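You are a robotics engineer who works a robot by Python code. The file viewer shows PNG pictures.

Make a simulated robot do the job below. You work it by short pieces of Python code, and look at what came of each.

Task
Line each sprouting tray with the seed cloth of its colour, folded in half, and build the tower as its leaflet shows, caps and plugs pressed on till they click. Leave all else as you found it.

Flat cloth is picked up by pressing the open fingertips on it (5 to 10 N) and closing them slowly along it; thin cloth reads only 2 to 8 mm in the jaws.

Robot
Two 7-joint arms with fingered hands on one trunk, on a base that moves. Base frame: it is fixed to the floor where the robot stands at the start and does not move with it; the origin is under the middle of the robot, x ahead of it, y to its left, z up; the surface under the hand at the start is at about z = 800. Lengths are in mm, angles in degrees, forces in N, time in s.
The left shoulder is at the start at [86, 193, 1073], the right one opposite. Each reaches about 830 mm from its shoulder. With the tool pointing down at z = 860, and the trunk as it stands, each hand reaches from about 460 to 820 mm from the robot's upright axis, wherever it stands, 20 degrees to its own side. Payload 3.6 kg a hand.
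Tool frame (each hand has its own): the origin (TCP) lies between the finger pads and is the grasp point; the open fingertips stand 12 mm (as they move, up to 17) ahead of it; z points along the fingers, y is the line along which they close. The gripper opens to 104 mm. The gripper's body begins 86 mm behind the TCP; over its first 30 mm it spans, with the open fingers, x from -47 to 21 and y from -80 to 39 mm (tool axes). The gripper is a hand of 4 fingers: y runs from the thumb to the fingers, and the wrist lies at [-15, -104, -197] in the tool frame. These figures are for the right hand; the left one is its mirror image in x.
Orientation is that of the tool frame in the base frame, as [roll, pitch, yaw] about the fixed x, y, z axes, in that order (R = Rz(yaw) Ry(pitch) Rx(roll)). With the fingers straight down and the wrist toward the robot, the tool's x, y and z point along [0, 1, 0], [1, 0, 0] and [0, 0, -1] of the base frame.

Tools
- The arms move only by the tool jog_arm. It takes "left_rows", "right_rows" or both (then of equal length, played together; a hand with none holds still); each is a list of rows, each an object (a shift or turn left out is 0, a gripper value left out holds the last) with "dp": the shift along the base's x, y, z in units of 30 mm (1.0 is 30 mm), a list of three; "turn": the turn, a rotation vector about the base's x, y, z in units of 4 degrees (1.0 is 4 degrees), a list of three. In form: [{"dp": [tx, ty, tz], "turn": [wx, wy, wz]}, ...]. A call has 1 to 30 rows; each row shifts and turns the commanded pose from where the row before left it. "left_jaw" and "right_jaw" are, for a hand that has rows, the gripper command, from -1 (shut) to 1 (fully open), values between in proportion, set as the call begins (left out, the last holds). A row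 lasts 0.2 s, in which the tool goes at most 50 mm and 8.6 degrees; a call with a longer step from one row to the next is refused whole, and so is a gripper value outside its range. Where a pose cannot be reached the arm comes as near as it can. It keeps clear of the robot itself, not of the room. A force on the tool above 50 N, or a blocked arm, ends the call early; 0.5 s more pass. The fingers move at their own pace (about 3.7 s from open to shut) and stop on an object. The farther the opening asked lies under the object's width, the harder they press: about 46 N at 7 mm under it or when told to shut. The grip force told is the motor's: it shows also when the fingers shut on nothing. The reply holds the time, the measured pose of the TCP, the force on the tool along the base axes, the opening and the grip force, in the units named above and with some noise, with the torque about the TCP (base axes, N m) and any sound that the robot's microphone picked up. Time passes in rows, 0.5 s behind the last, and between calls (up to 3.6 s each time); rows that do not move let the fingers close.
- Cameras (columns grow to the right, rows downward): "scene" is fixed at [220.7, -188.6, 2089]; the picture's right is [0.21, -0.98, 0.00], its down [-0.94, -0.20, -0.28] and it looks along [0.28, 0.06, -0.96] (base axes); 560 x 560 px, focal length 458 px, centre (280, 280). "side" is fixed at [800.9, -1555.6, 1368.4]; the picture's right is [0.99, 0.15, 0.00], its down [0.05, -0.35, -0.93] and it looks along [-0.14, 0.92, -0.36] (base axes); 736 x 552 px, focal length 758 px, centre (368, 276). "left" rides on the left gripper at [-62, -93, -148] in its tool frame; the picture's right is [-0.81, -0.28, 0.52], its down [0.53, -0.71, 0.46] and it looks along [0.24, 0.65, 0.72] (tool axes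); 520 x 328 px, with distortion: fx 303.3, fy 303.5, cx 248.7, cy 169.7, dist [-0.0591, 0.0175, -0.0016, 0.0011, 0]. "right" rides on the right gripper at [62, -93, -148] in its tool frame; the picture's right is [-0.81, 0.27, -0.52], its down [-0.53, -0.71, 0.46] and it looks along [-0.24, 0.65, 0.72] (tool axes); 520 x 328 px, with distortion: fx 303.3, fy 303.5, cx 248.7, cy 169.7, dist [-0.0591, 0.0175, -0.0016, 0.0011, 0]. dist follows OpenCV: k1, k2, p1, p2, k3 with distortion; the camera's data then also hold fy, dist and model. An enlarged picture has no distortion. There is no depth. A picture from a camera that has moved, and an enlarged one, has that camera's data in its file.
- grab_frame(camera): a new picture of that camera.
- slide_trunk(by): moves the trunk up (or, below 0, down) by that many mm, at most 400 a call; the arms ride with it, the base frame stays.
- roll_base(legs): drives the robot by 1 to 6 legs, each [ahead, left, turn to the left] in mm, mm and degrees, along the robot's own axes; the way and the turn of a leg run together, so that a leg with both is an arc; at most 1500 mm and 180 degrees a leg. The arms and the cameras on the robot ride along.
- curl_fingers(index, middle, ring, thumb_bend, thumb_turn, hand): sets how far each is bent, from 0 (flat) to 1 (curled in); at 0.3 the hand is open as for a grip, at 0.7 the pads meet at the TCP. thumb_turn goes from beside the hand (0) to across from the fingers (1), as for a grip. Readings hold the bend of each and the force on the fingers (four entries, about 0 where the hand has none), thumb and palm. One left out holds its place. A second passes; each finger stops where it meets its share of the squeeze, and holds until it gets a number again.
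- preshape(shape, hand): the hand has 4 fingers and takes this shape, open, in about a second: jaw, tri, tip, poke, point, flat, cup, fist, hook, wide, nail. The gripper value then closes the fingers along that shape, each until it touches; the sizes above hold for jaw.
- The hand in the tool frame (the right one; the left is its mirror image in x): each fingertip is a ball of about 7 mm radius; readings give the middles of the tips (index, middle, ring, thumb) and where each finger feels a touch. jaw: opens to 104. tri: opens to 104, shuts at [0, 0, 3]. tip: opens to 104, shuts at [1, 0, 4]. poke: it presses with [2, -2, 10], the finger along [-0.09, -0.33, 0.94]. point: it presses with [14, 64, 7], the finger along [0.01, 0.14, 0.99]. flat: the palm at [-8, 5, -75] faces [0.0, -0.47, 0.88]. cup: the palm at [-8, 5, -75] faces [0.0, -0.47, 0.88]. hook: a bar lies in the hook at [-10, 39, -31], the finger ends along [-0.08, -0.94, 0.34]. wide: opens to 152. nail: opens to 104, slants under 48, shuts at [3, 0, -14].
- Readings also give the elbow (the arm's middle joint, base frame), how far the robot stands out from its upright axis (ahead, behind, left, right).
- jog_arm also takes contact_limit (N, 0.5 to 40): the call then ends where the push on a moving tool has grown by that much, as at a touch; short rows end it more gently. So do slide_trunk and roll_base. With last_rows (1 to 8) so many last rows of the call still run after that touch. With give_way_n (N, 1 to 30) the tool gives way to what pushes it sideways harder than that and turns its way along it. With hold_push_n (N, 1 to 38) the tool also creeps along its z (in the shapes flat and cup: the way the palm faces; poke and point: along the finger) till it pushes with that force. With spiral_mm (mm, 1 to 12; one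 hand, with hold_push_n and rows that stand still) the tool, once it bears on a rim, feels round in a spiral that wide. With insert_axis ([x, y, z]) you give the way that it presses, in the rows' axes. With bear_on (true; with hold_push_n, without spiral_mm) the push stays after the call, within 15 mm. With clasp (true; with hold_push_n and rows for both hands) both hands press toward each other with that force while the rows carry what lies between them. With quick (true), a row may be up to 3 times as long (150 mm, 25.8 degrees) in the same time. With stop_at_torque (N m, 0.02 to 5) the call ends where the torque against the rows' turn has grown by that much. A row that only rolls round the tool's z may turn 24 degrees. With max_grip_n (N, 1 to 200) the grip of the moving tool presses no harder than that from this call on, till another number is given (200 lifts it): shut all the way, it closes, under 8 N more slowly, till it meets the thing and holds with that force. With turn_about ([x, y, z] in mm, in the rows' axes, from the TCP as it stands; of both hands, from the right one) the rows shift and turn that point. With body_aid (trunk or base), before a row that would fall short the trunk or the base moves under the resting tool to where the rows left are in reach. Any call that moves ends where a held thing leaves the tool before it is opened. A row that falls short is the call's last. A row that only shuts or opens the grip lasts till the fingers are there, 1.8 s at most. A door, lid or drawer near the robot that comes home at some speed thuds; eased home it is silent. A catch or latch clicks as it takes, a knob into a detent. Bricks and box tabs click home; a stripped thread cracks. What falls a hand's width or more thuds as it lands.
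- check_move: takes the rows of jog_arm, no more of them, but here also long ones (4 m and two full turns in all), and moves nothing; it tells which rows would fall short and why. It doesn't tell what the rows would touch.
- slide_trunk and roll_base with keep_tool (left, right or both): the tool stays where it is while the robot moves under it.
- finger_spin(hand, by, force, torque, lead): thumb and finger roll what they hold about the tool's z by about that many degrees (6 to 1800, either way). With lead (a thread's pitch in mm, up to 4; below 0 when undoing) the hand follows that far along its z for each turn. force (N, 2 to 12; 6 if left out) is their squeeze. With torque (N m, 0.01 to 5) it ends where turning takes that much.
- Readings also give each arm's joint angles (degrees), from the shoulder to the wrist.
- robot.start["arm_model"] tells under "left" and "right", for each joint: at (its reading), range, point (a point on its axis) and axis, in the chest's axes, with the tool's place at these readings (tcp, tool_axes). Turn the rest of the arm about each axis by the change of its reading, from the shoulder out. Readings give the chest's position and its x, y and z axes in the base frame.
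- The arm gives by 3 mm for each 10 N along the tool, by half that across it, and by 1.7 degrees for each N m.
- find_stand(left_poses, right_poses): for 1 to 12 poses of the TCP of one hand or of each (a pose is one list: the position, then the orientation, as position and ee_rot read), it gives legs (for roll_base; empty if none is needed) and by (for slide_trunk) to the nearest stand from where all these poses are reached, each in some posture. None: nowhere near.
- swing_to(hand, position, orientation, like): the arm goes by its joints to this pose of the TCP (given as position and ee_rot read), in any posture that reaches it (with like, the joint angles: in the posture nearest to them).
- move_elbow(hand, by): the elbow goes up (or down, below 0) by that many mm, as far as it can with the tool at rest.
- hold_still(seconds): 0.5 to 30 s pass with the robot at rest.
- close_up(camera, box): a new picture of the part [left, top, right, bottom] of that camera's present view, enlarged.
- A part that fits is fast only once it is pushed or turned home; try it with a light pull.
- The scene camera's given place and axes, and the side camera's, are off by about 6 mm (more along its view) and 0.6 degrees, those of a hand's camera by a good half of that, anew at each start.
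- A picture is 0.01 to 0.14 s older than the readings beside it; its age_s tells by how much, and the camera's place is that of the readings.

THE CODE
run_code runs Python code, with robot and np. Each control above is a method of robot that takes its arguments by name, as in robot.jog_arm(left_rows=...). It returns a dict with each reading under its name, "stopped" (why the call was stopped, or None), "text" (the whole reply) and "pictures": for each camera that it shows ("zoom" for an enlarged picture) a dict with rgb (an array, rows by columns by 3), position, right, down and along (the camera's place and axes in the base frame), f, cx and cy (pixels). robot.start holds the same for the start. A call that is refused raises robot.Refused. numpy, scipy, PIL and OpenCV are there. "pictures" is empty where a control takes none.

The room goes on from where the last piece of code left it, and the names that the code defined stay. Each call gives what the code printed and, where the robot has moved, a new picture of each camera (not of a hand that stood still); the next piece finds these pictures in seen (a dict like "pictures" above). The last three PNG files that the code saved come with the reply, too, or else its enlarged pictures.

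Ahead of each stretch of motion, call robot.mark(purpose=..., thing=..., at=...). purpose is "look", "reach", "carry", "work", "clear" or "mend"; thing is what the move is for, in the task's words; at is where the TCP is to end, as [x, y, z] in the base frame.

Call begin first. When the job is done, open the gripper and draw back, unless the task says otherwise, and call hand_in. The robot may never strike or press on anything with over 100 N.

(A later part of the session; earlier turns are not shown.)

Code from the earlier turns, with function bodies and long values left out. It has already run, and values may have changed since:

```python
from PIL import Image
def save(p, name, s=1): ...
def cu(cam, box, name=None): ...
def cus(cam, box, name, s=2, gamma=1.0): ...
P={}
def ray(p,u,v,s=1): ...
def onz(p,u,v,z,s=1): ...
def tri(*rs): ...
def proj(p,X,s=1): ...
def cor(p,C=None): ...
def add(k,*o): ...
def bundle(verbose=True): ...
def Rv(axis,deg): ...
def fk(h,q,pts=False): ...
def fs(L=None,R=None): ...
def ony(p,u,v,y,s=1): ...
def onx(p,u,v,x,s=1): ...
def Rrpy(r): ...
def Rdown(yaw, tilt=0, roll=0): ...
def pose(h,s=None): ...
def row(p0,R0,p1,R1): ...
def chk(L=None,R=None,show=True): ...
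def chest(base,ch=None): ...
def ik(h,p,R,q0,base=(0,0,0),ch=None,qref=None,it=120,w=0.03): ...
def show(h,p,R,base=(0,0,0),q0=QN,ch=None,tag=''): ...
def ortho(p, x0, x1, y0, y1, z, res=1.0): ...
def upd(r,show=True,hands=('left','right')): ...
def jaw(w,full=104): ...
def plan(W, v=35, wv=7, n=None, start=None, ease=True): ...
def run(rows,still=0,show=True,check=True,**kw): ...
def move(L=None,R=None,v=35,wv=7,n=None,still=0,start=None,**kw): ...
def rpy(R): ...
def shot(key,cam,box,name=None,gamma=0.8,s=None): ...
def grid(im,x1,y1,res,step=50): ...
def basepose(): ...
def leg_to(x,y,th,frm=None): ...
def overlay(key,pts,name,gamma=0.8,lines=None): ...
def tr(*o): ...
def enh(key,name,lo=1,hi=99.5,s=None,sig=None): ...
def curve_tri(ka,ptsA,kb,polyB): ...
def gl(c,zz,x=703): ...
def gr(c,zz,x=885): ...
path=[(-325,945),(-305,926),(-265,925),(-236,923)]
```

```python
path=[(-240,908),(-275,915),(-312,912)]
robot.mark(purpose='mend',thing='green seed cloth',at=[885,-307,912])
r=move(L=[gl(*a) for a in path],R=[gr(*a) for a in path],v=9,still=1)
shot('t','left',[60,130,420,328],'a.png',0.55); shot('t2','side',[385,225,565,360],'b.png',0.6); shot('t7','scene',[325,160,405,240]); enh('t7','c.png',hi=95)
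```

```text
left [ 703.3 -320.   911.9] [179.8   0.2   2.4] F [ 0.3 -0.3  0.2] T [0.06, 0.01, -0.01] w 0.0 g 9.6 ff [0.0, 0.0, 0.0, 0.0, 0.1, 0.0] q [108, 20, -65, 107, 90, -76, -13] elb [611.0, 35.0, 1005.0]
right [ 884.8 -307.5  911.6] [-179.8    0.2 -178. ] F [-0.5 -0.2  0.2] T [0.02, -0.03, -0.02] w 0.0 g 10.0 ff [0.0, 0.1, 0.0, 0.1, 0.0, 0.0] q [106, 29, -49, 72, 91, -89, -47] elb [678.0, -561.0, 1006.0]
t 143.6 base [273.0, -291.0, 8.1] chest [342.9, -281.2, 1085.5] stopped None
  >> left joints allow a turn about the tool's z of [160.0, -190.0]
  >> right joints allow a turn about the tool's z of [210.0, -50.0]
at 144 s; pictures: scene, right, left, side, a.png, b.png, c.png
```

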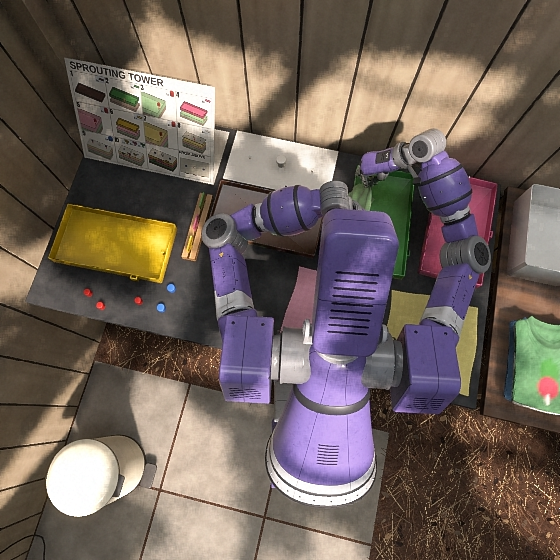

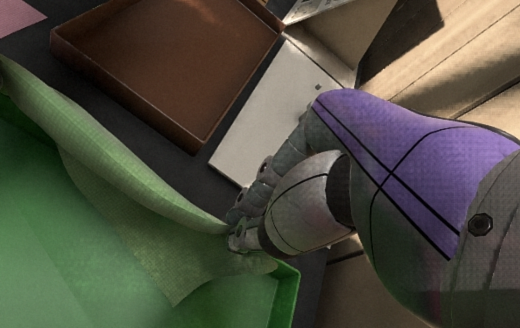

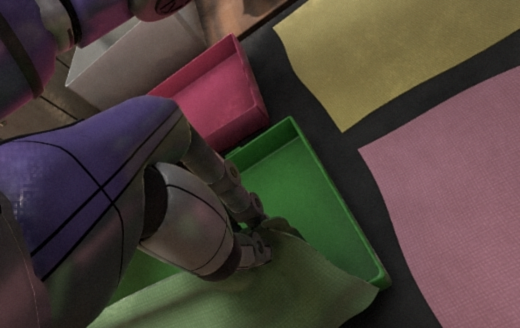

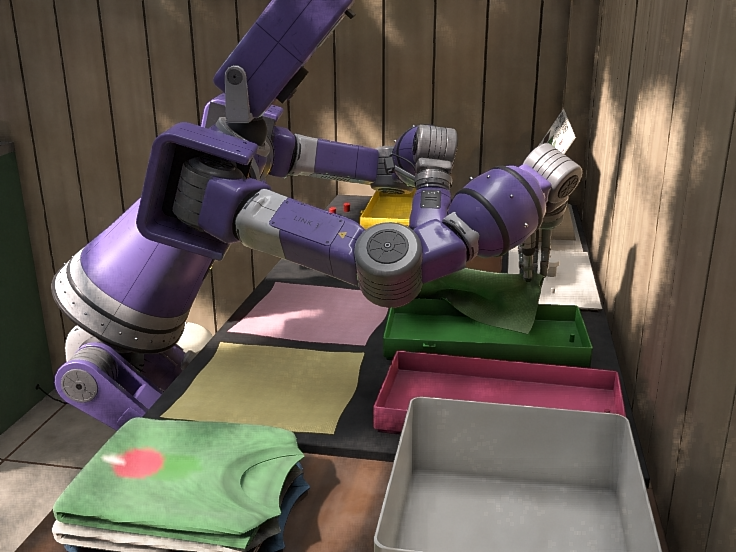

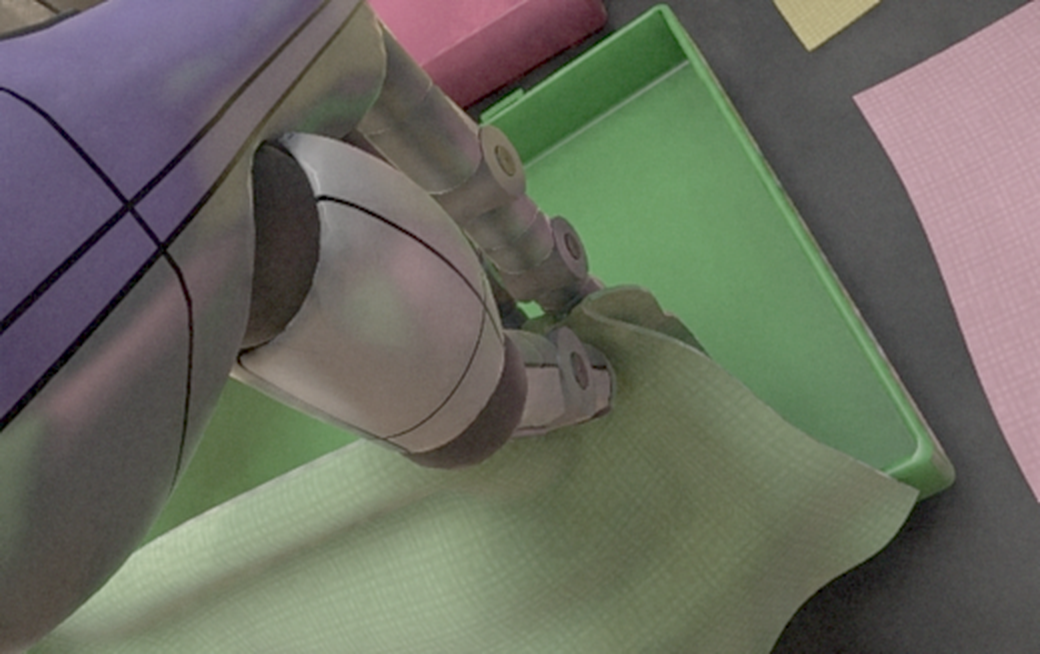

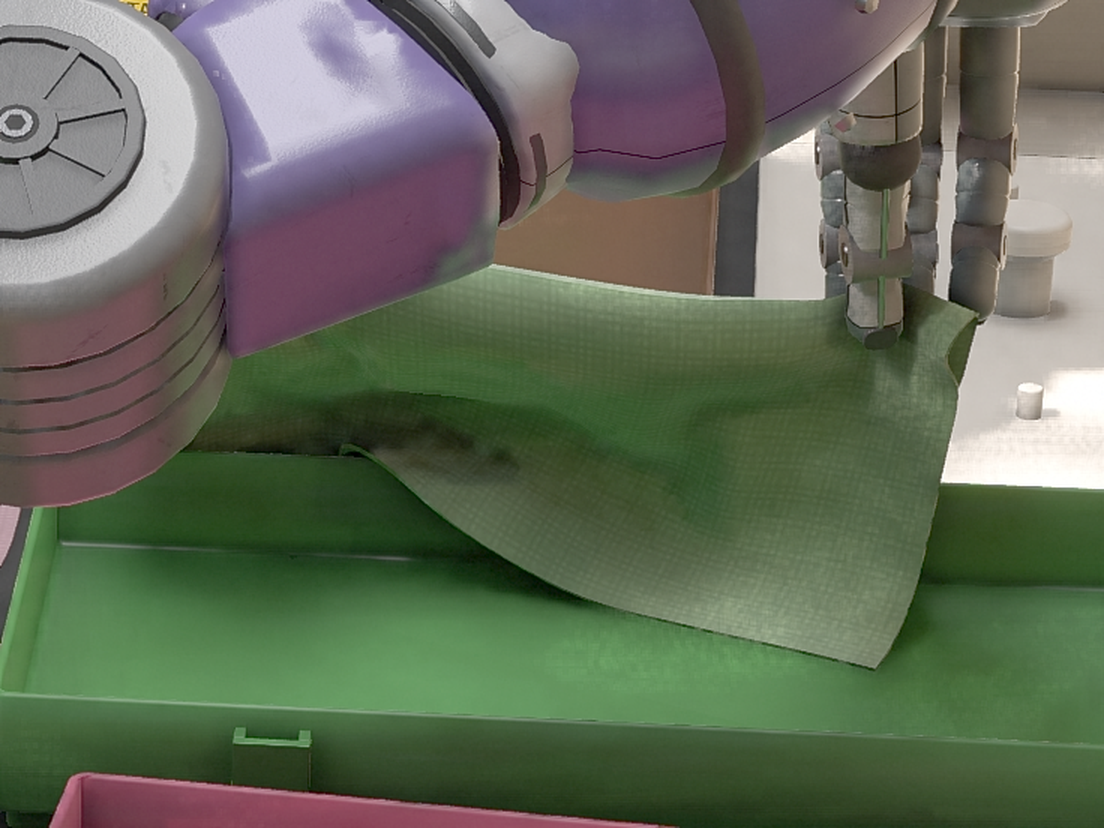

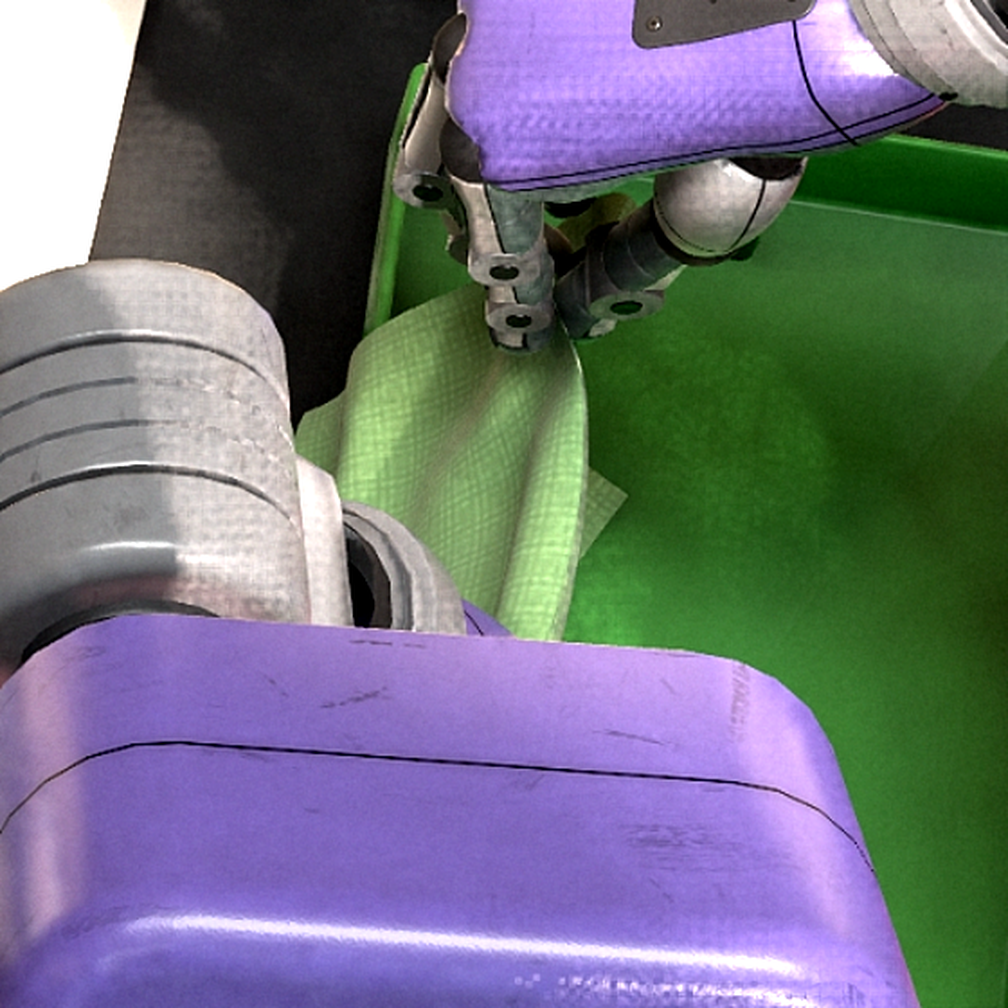

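```python
path=[(-300,934),(-300,934)]
robot.mark(purpose='carry',thing='green seed cloth',at=[885,-403,828])
r=move(L=[gl(-298,936)],R=[gr(-298,938)],v=9,still=1,show=False)
shot('t2','side',[385,225,565,360],'b.png',0.6)
path=[(-322,920),(-355,893),(-385,862)]
r=move(L=[gl(*a) for a in path],R=[gr(*a) for a in path],v=9)
shot('t3','right',[0,0,420,328],'c.png',0.6); shot('t','left',[60,130,420,328],'a.png',0.55)
```

```text
left [ 703.  -393.   861.7] [-179.6   -0.2    1.9] F [ 0.5 -0.4  0.3] T [0.08, 0.03, -0.03] w 0.0 g 10.0 ff [0.0, 0.0, 0.0, 0.0, 0.0, 0.0] q [106, 9, -72, 100, 81, -71, -11] elb [626.0, -24.0, 985.0]
right [ 885.5 -380.4  862.6] [ 179.8   -0.3 -178. ] F [-0.5  0.   0.4] T [-0.03, -0.03, -0.02] w 0.0 g 10.1 ff [0.0, 0.1, 0.0, 0.0, 0.1, 0.1] q [100, 38, -47, 72, 94, -88, -56] elb [654.0, -607.0, 983.0]
t 149.2 base [273.0, -291.0, 8.1] chest [343.1, -281.2, 1084.8] stopped None
  >> left joints allow a turn about the tool's z of [100.0, -140.0]
  >> right joints allow a turn about the tool's z of [120.0, -50.0]
at 149 s; pictures: scene, right, left, side, b.png, c.png, a.png
```

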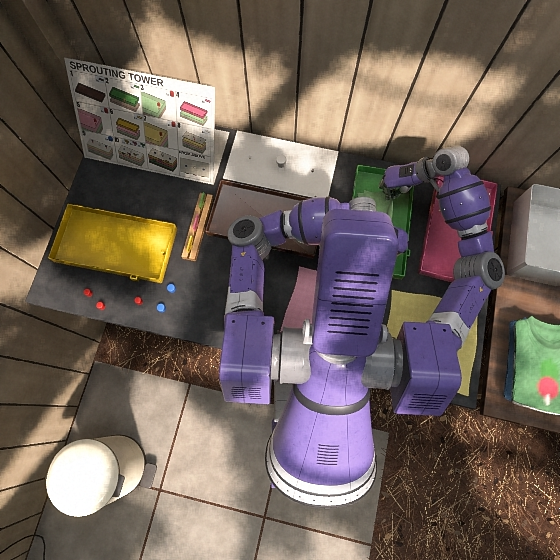

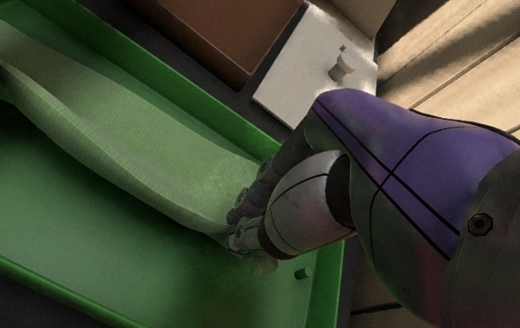

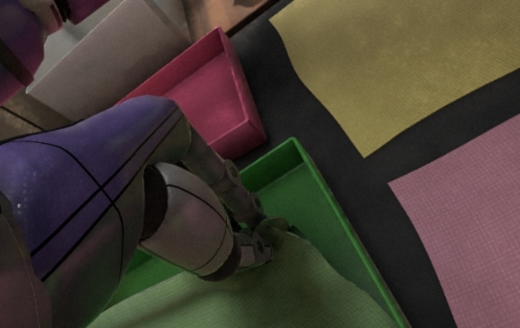

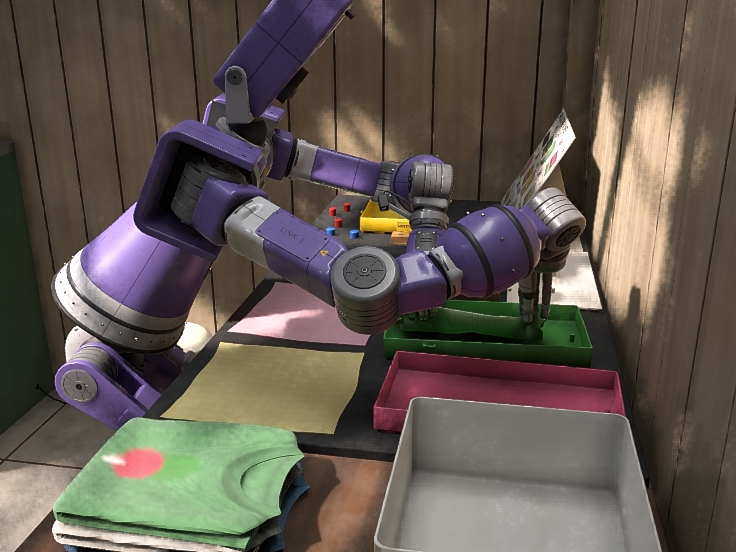

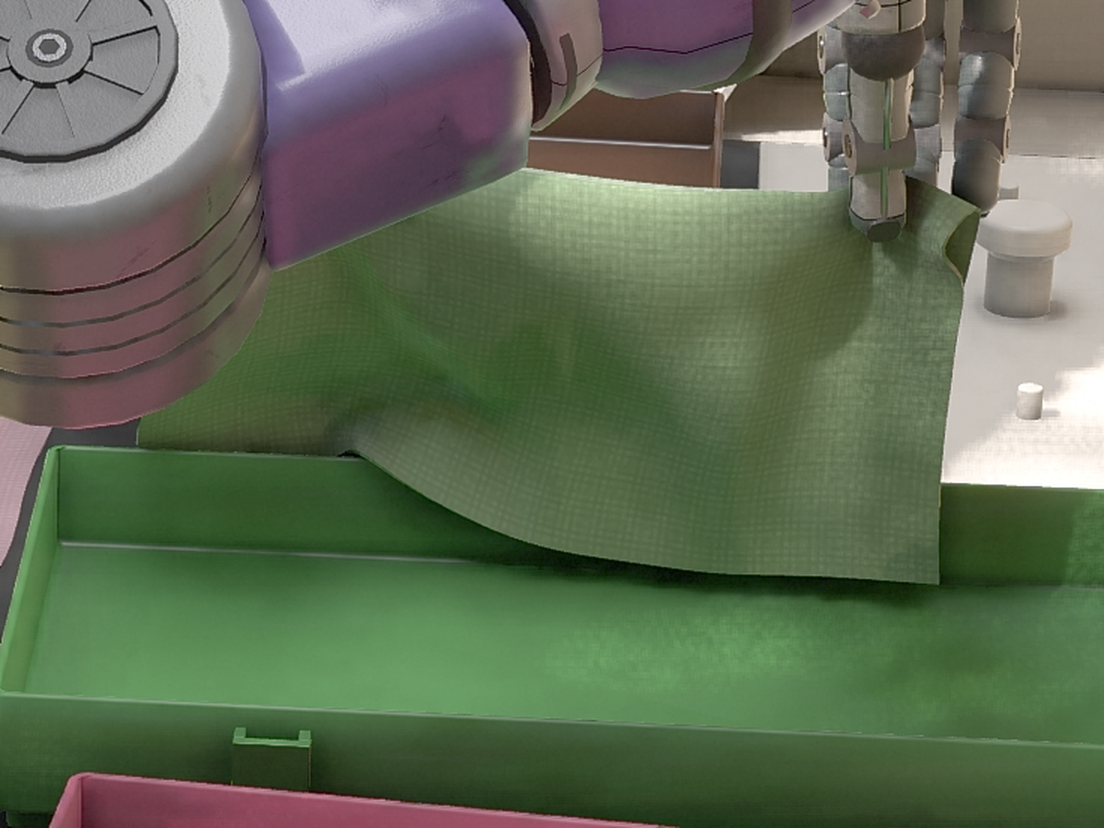

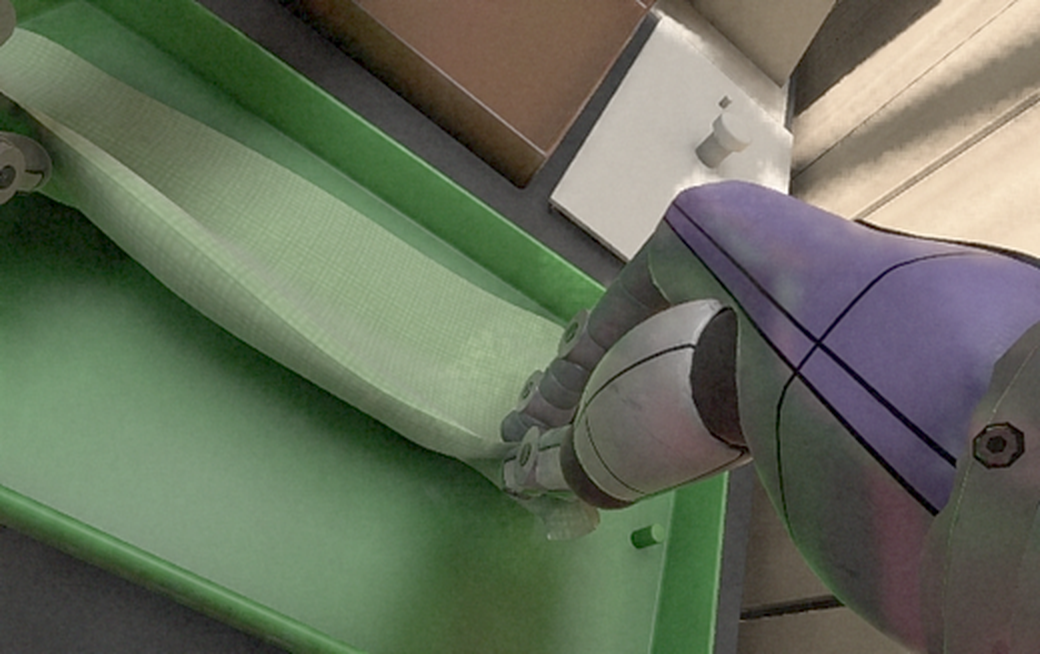

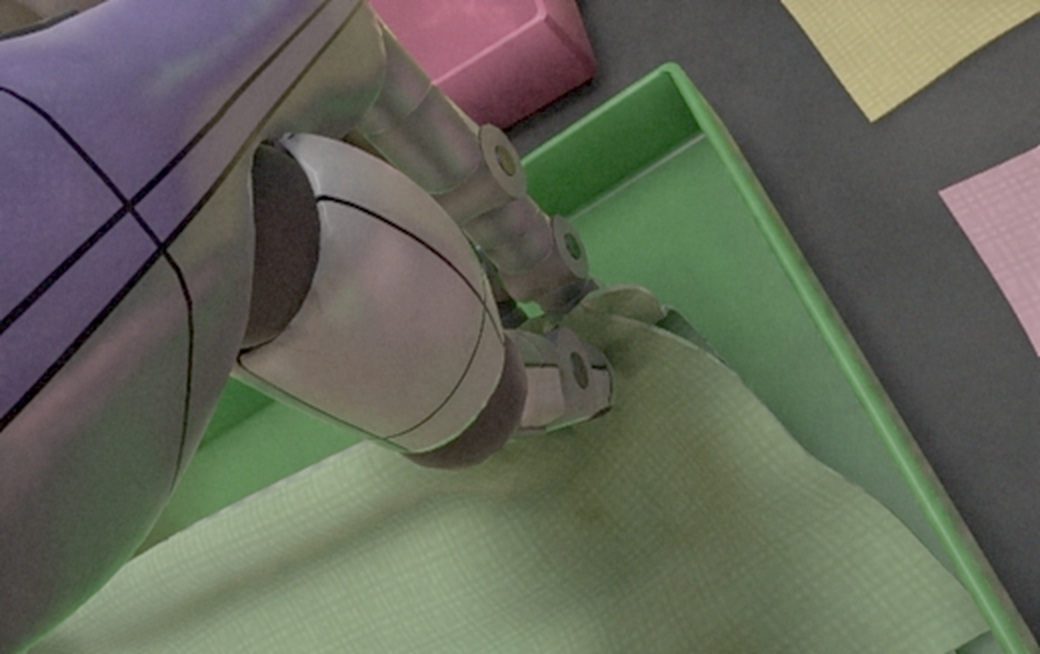

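```python
print([onz(cor(P['t3']),*uv,813,2).round() for uv in [(30,30),(200,125),(400,240),(560,325)]], onz(cor(P['t']),990,632,813,2))
r=move(L=[gl(-400,843,707),gl(-414,829,711)],R=[gr(-400,843,889),gr(-414,829,893)],v=7)
shot('t3','right',[0,0,420,328],'c.png',0.6); shot('t','left',[60,130,420,328],'a.png',0.55);shot('t2','side',[385,280,565,370],'b.png',0.6)
```

```text
[array([ 660., -317.,  813.]), array([ 720., -308.,  813.]), array([ 807., -298.,  813.]), array([ 891., -284.,  813.])] [ 658.4 -316.8  813. ]
left [ 710.8 -422.2  830. ] [179.8   0.2   1.9] F [ 0.2 -0.1  0.3] T [0.04, 0.01, -0.01] w 0.0 g 10.4 ff [0.0, 0.1, 0.1, 0.0, 0.0, 0.1] q [103, 4, -75, 93, 78, -67, -13] elb [625.0, -50.0, 969.0]
right [ 892.3 -409.6  829.1] [ 179.7    0.2 -178. ] F [-0.6  0.2  1.2] T [-0.04, -0.06, -0.02] w 0.0 g 9.7 ff [0.0, 0.0, 0.0, 0.0, 0.0, 0.1] q [96, 39, -46, 69, 94, -87, -63] elb [645.0, -616.0, 972.0]
t 151.3 base [273.0, -291.0, 8.1] chest [343.1, -281.2, 1084.8] stopped None
  >> left joints allow a turn about the tool's z of [80.0, -130.0]
  >> right joints allow a turn about the tool's z of [120.0, -50.0]
at 151 s; pictures: scene, right, left, side, c.png, a.png, b.png
```

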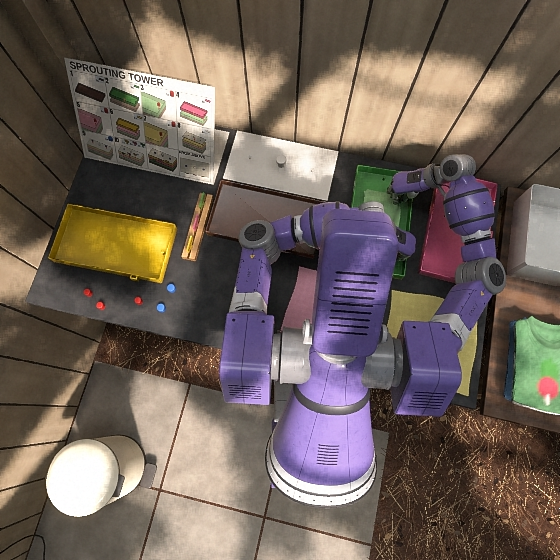

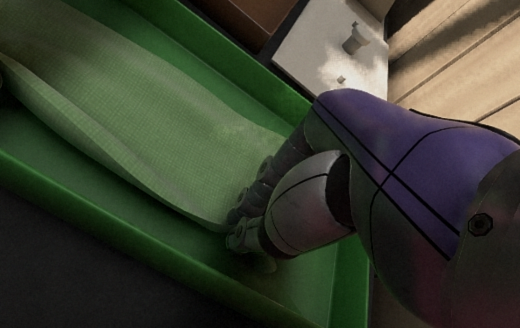

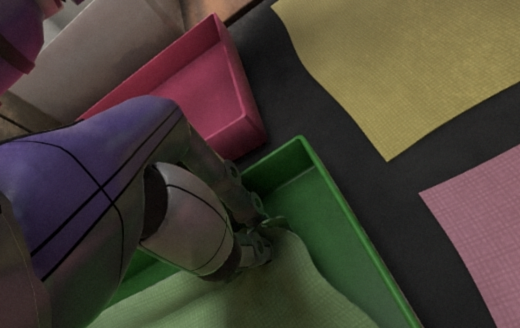

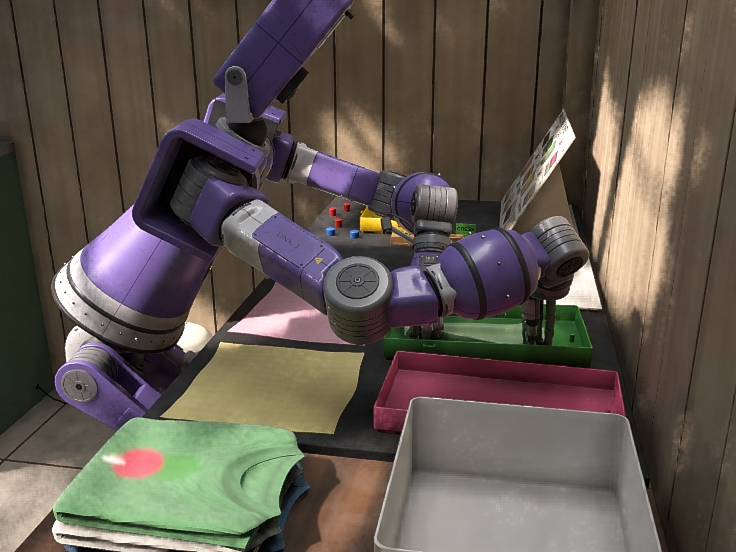

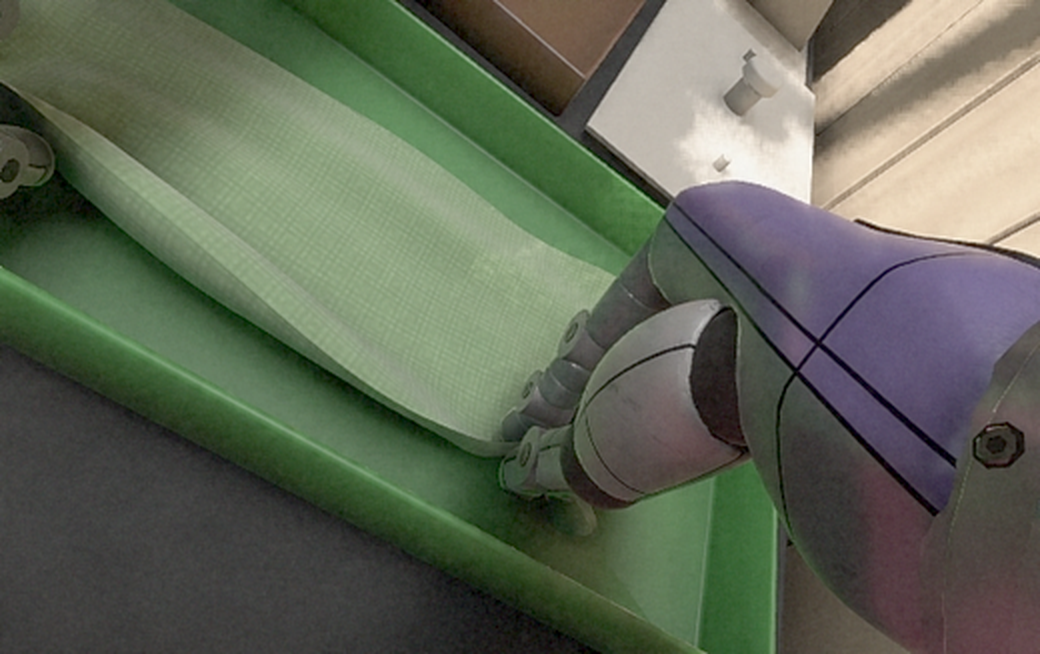

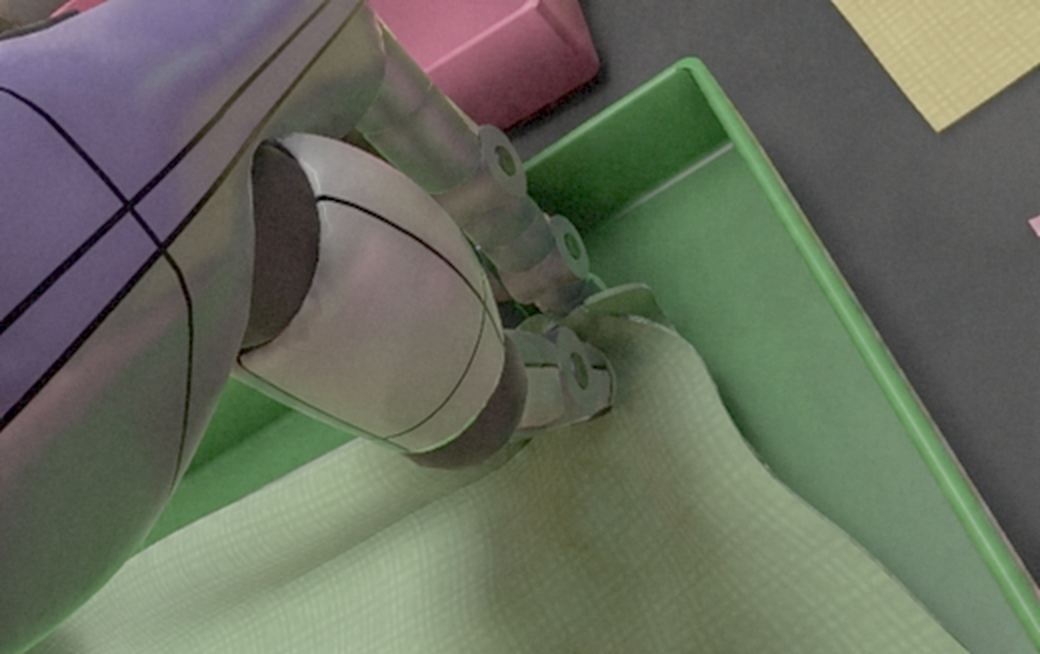

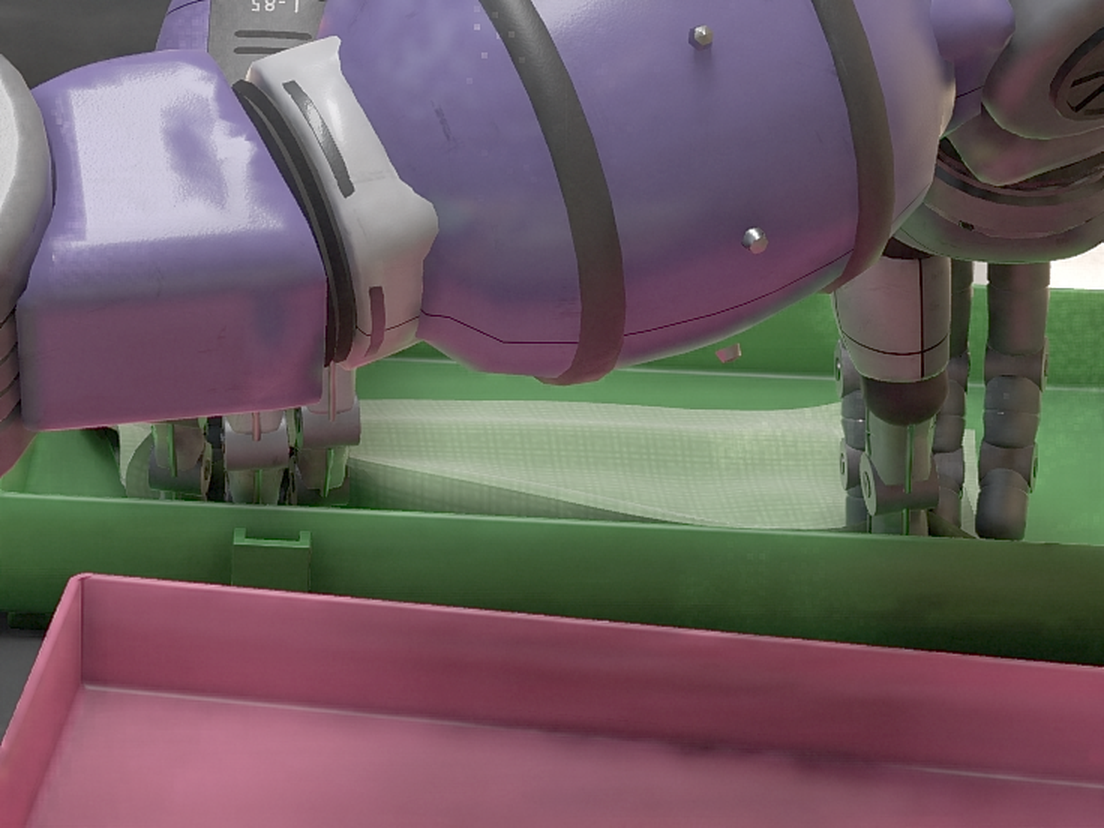

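```python
robot.mark(purpose='clear',thing='green seed cloth',at=[880,-400,890])
rows=[{'dp':[0,0.7/30,0.5/30]}]*5
r=upd(robot.jog_arm(left_rows=rows,right_rows=rows,left_jaw=jaw(18),right_jaw=jaw(20)),show=False)
r=move(L=[([711,-418,860],Rdown(2)),([706,-395,900],Rdown(2))],R=[([892,-406,860],Rdown(182)),([875,-385,900],Rdown(182))],v=14)
shot('t3','right',[0,0,420,328],'c.png',0.6); shot('t','left',[100,130,460,328],'a.png',0.55);shot('t2','side',[385,280,565,370],'b.png',0.6)
```

```text
left [ 705.4 -395.5  900.3] [-179.8    0.2    2. ] F [ 0.  -0.5  0. ] T [0.06, -0.01, -0.01] w 17.9 g 0.0 ff [0.0, 0.0, 0.0, 0.0, 0.1, 0.1] q [110, 8, -70, 98, 84, -74, -10] elb [632.0, -30.0, 1006.0]
right [ 875.4 -384.6  900.1] [-179.7   -0.1 -178. ] F [-0.3 -0.5  0.3] T [0.06, -0.06, -0.02] w 20.3 g 0.1 ff [0.1, 0.0, 0.0, 0.1, 0.1, 0.1] q [102, 39, -47, 76, 96, -91, -52] elb [654.0, -614.0, 998.0]
t 155.2 base [273.0, -291.0, 8.1] chest [342.9, -281.2, 1085.4] stopped None
  >> left joints allow a turn about the tool's z of [90.0, -140.0]
  >> right joints allow a turn about the tool's z of [110.0, -60.0]
at 155 s; pictures: scene, right, left, side, c.png, a.png, b.png
```

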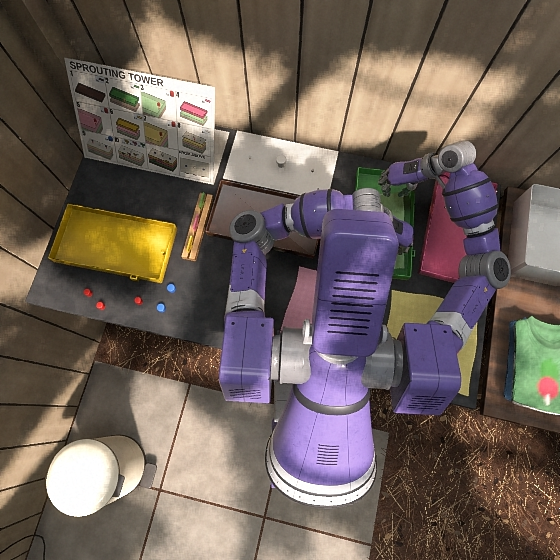

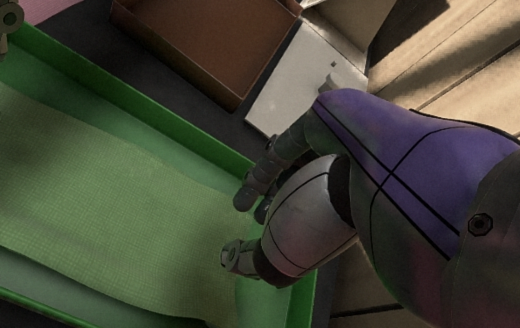

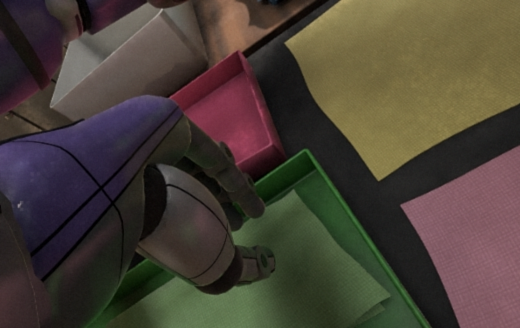

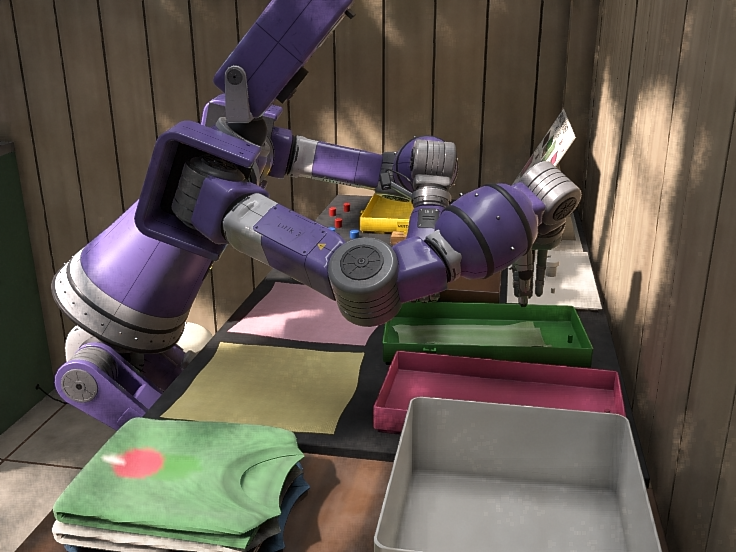

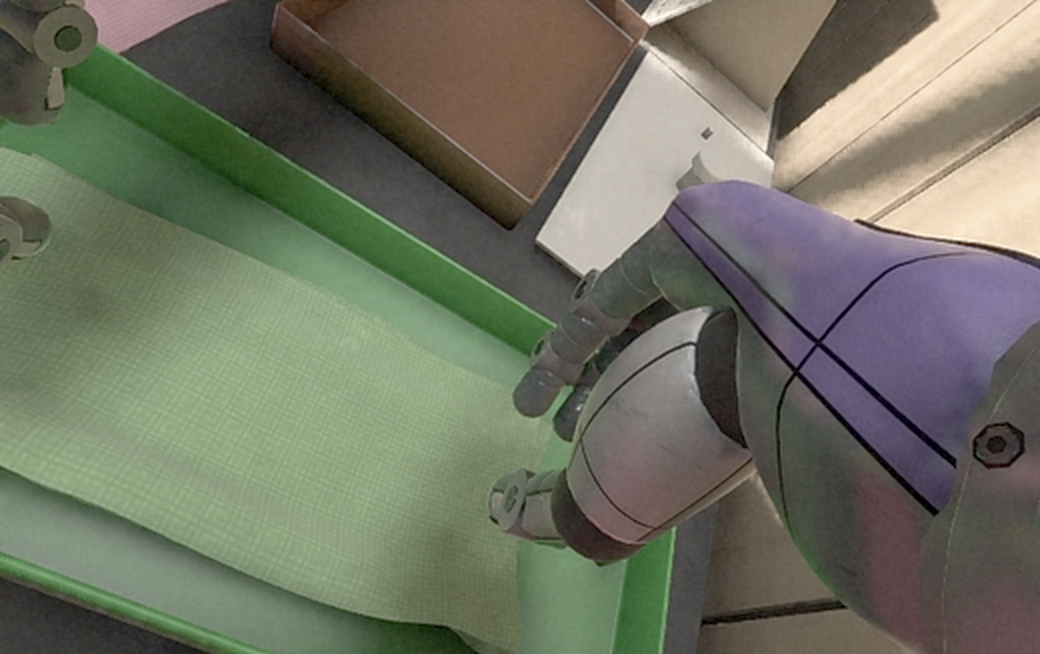

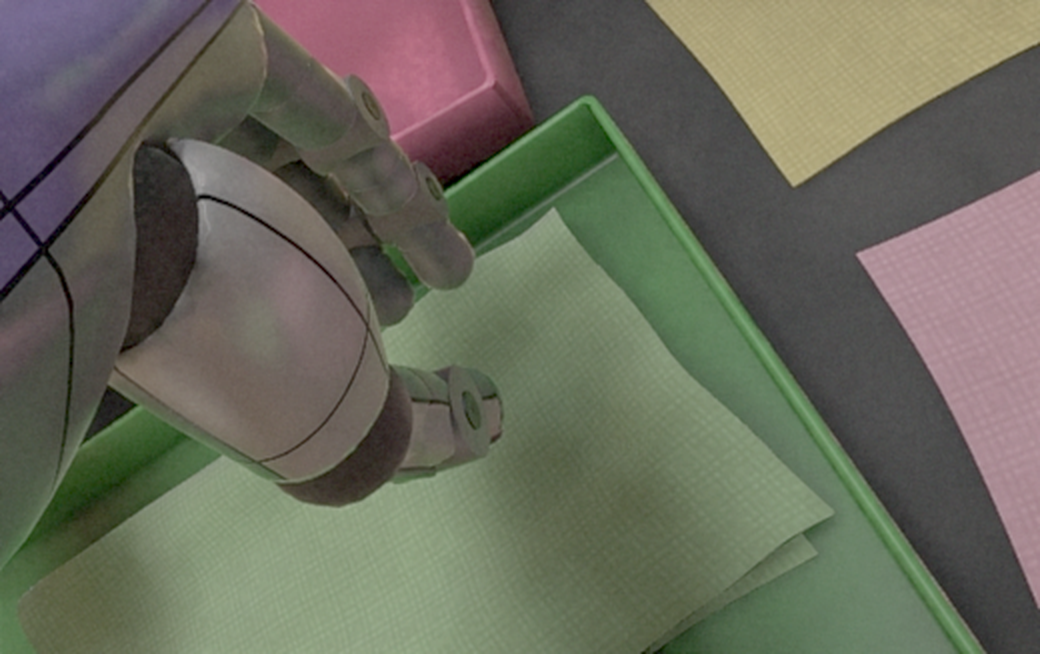

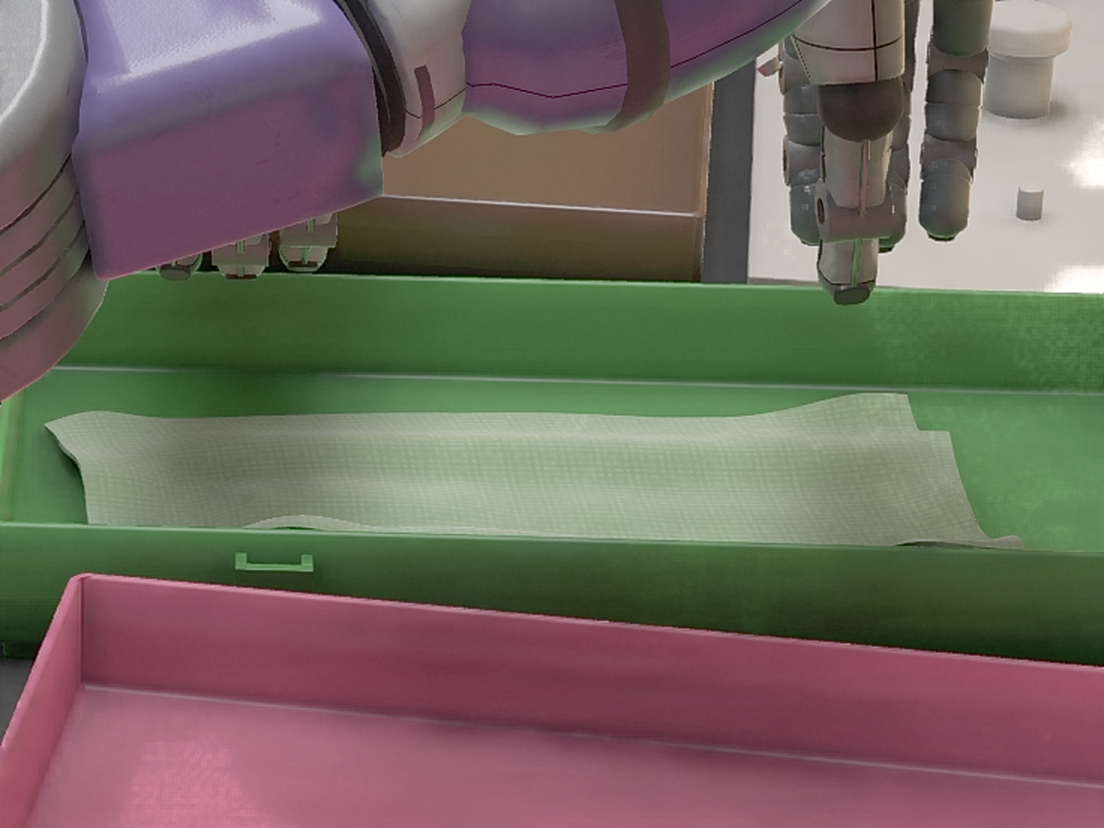

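```python
q=cor(P['t2']); print('far top',onz(q,907,395,816,1.5),'far bottom',onz(q,948,432,812,1.5),'near top',tr(('t',834,514),('t2',45,425)),'near bottom',onz(cor(P['t']),817,554,812,2),'fold near',onz(cor(P['t']),555,208,820,2))
shot('t6','right',[0,0,520,328])
im=ortho(P['t6'],640,960,-480,-270,815,0.3); Image.fromarray(grid((255*(im/255.)**0.6).astype(np.uint8),960,-270,0.3)).save('a.png')
shot('t7','scene',[355,165,425,235]); enh('t7','b.png',hi=92)
shot('t8','side',[505,312,565,357]); enh('t8','c.png',hi=99)
```

```text
far top [ 900.8 -296.7  816. ] far bottom [ 911.9 -312.1  812. ] near top (array([ 657.5, -346.6,  812.7]), array([1.4, 1.4])) near bottom [ 667.  -340.2  812. ] fold near [ 688.8 -457.4  820. ]
at 155 s; pictures: a.png, b.png, c.png
```

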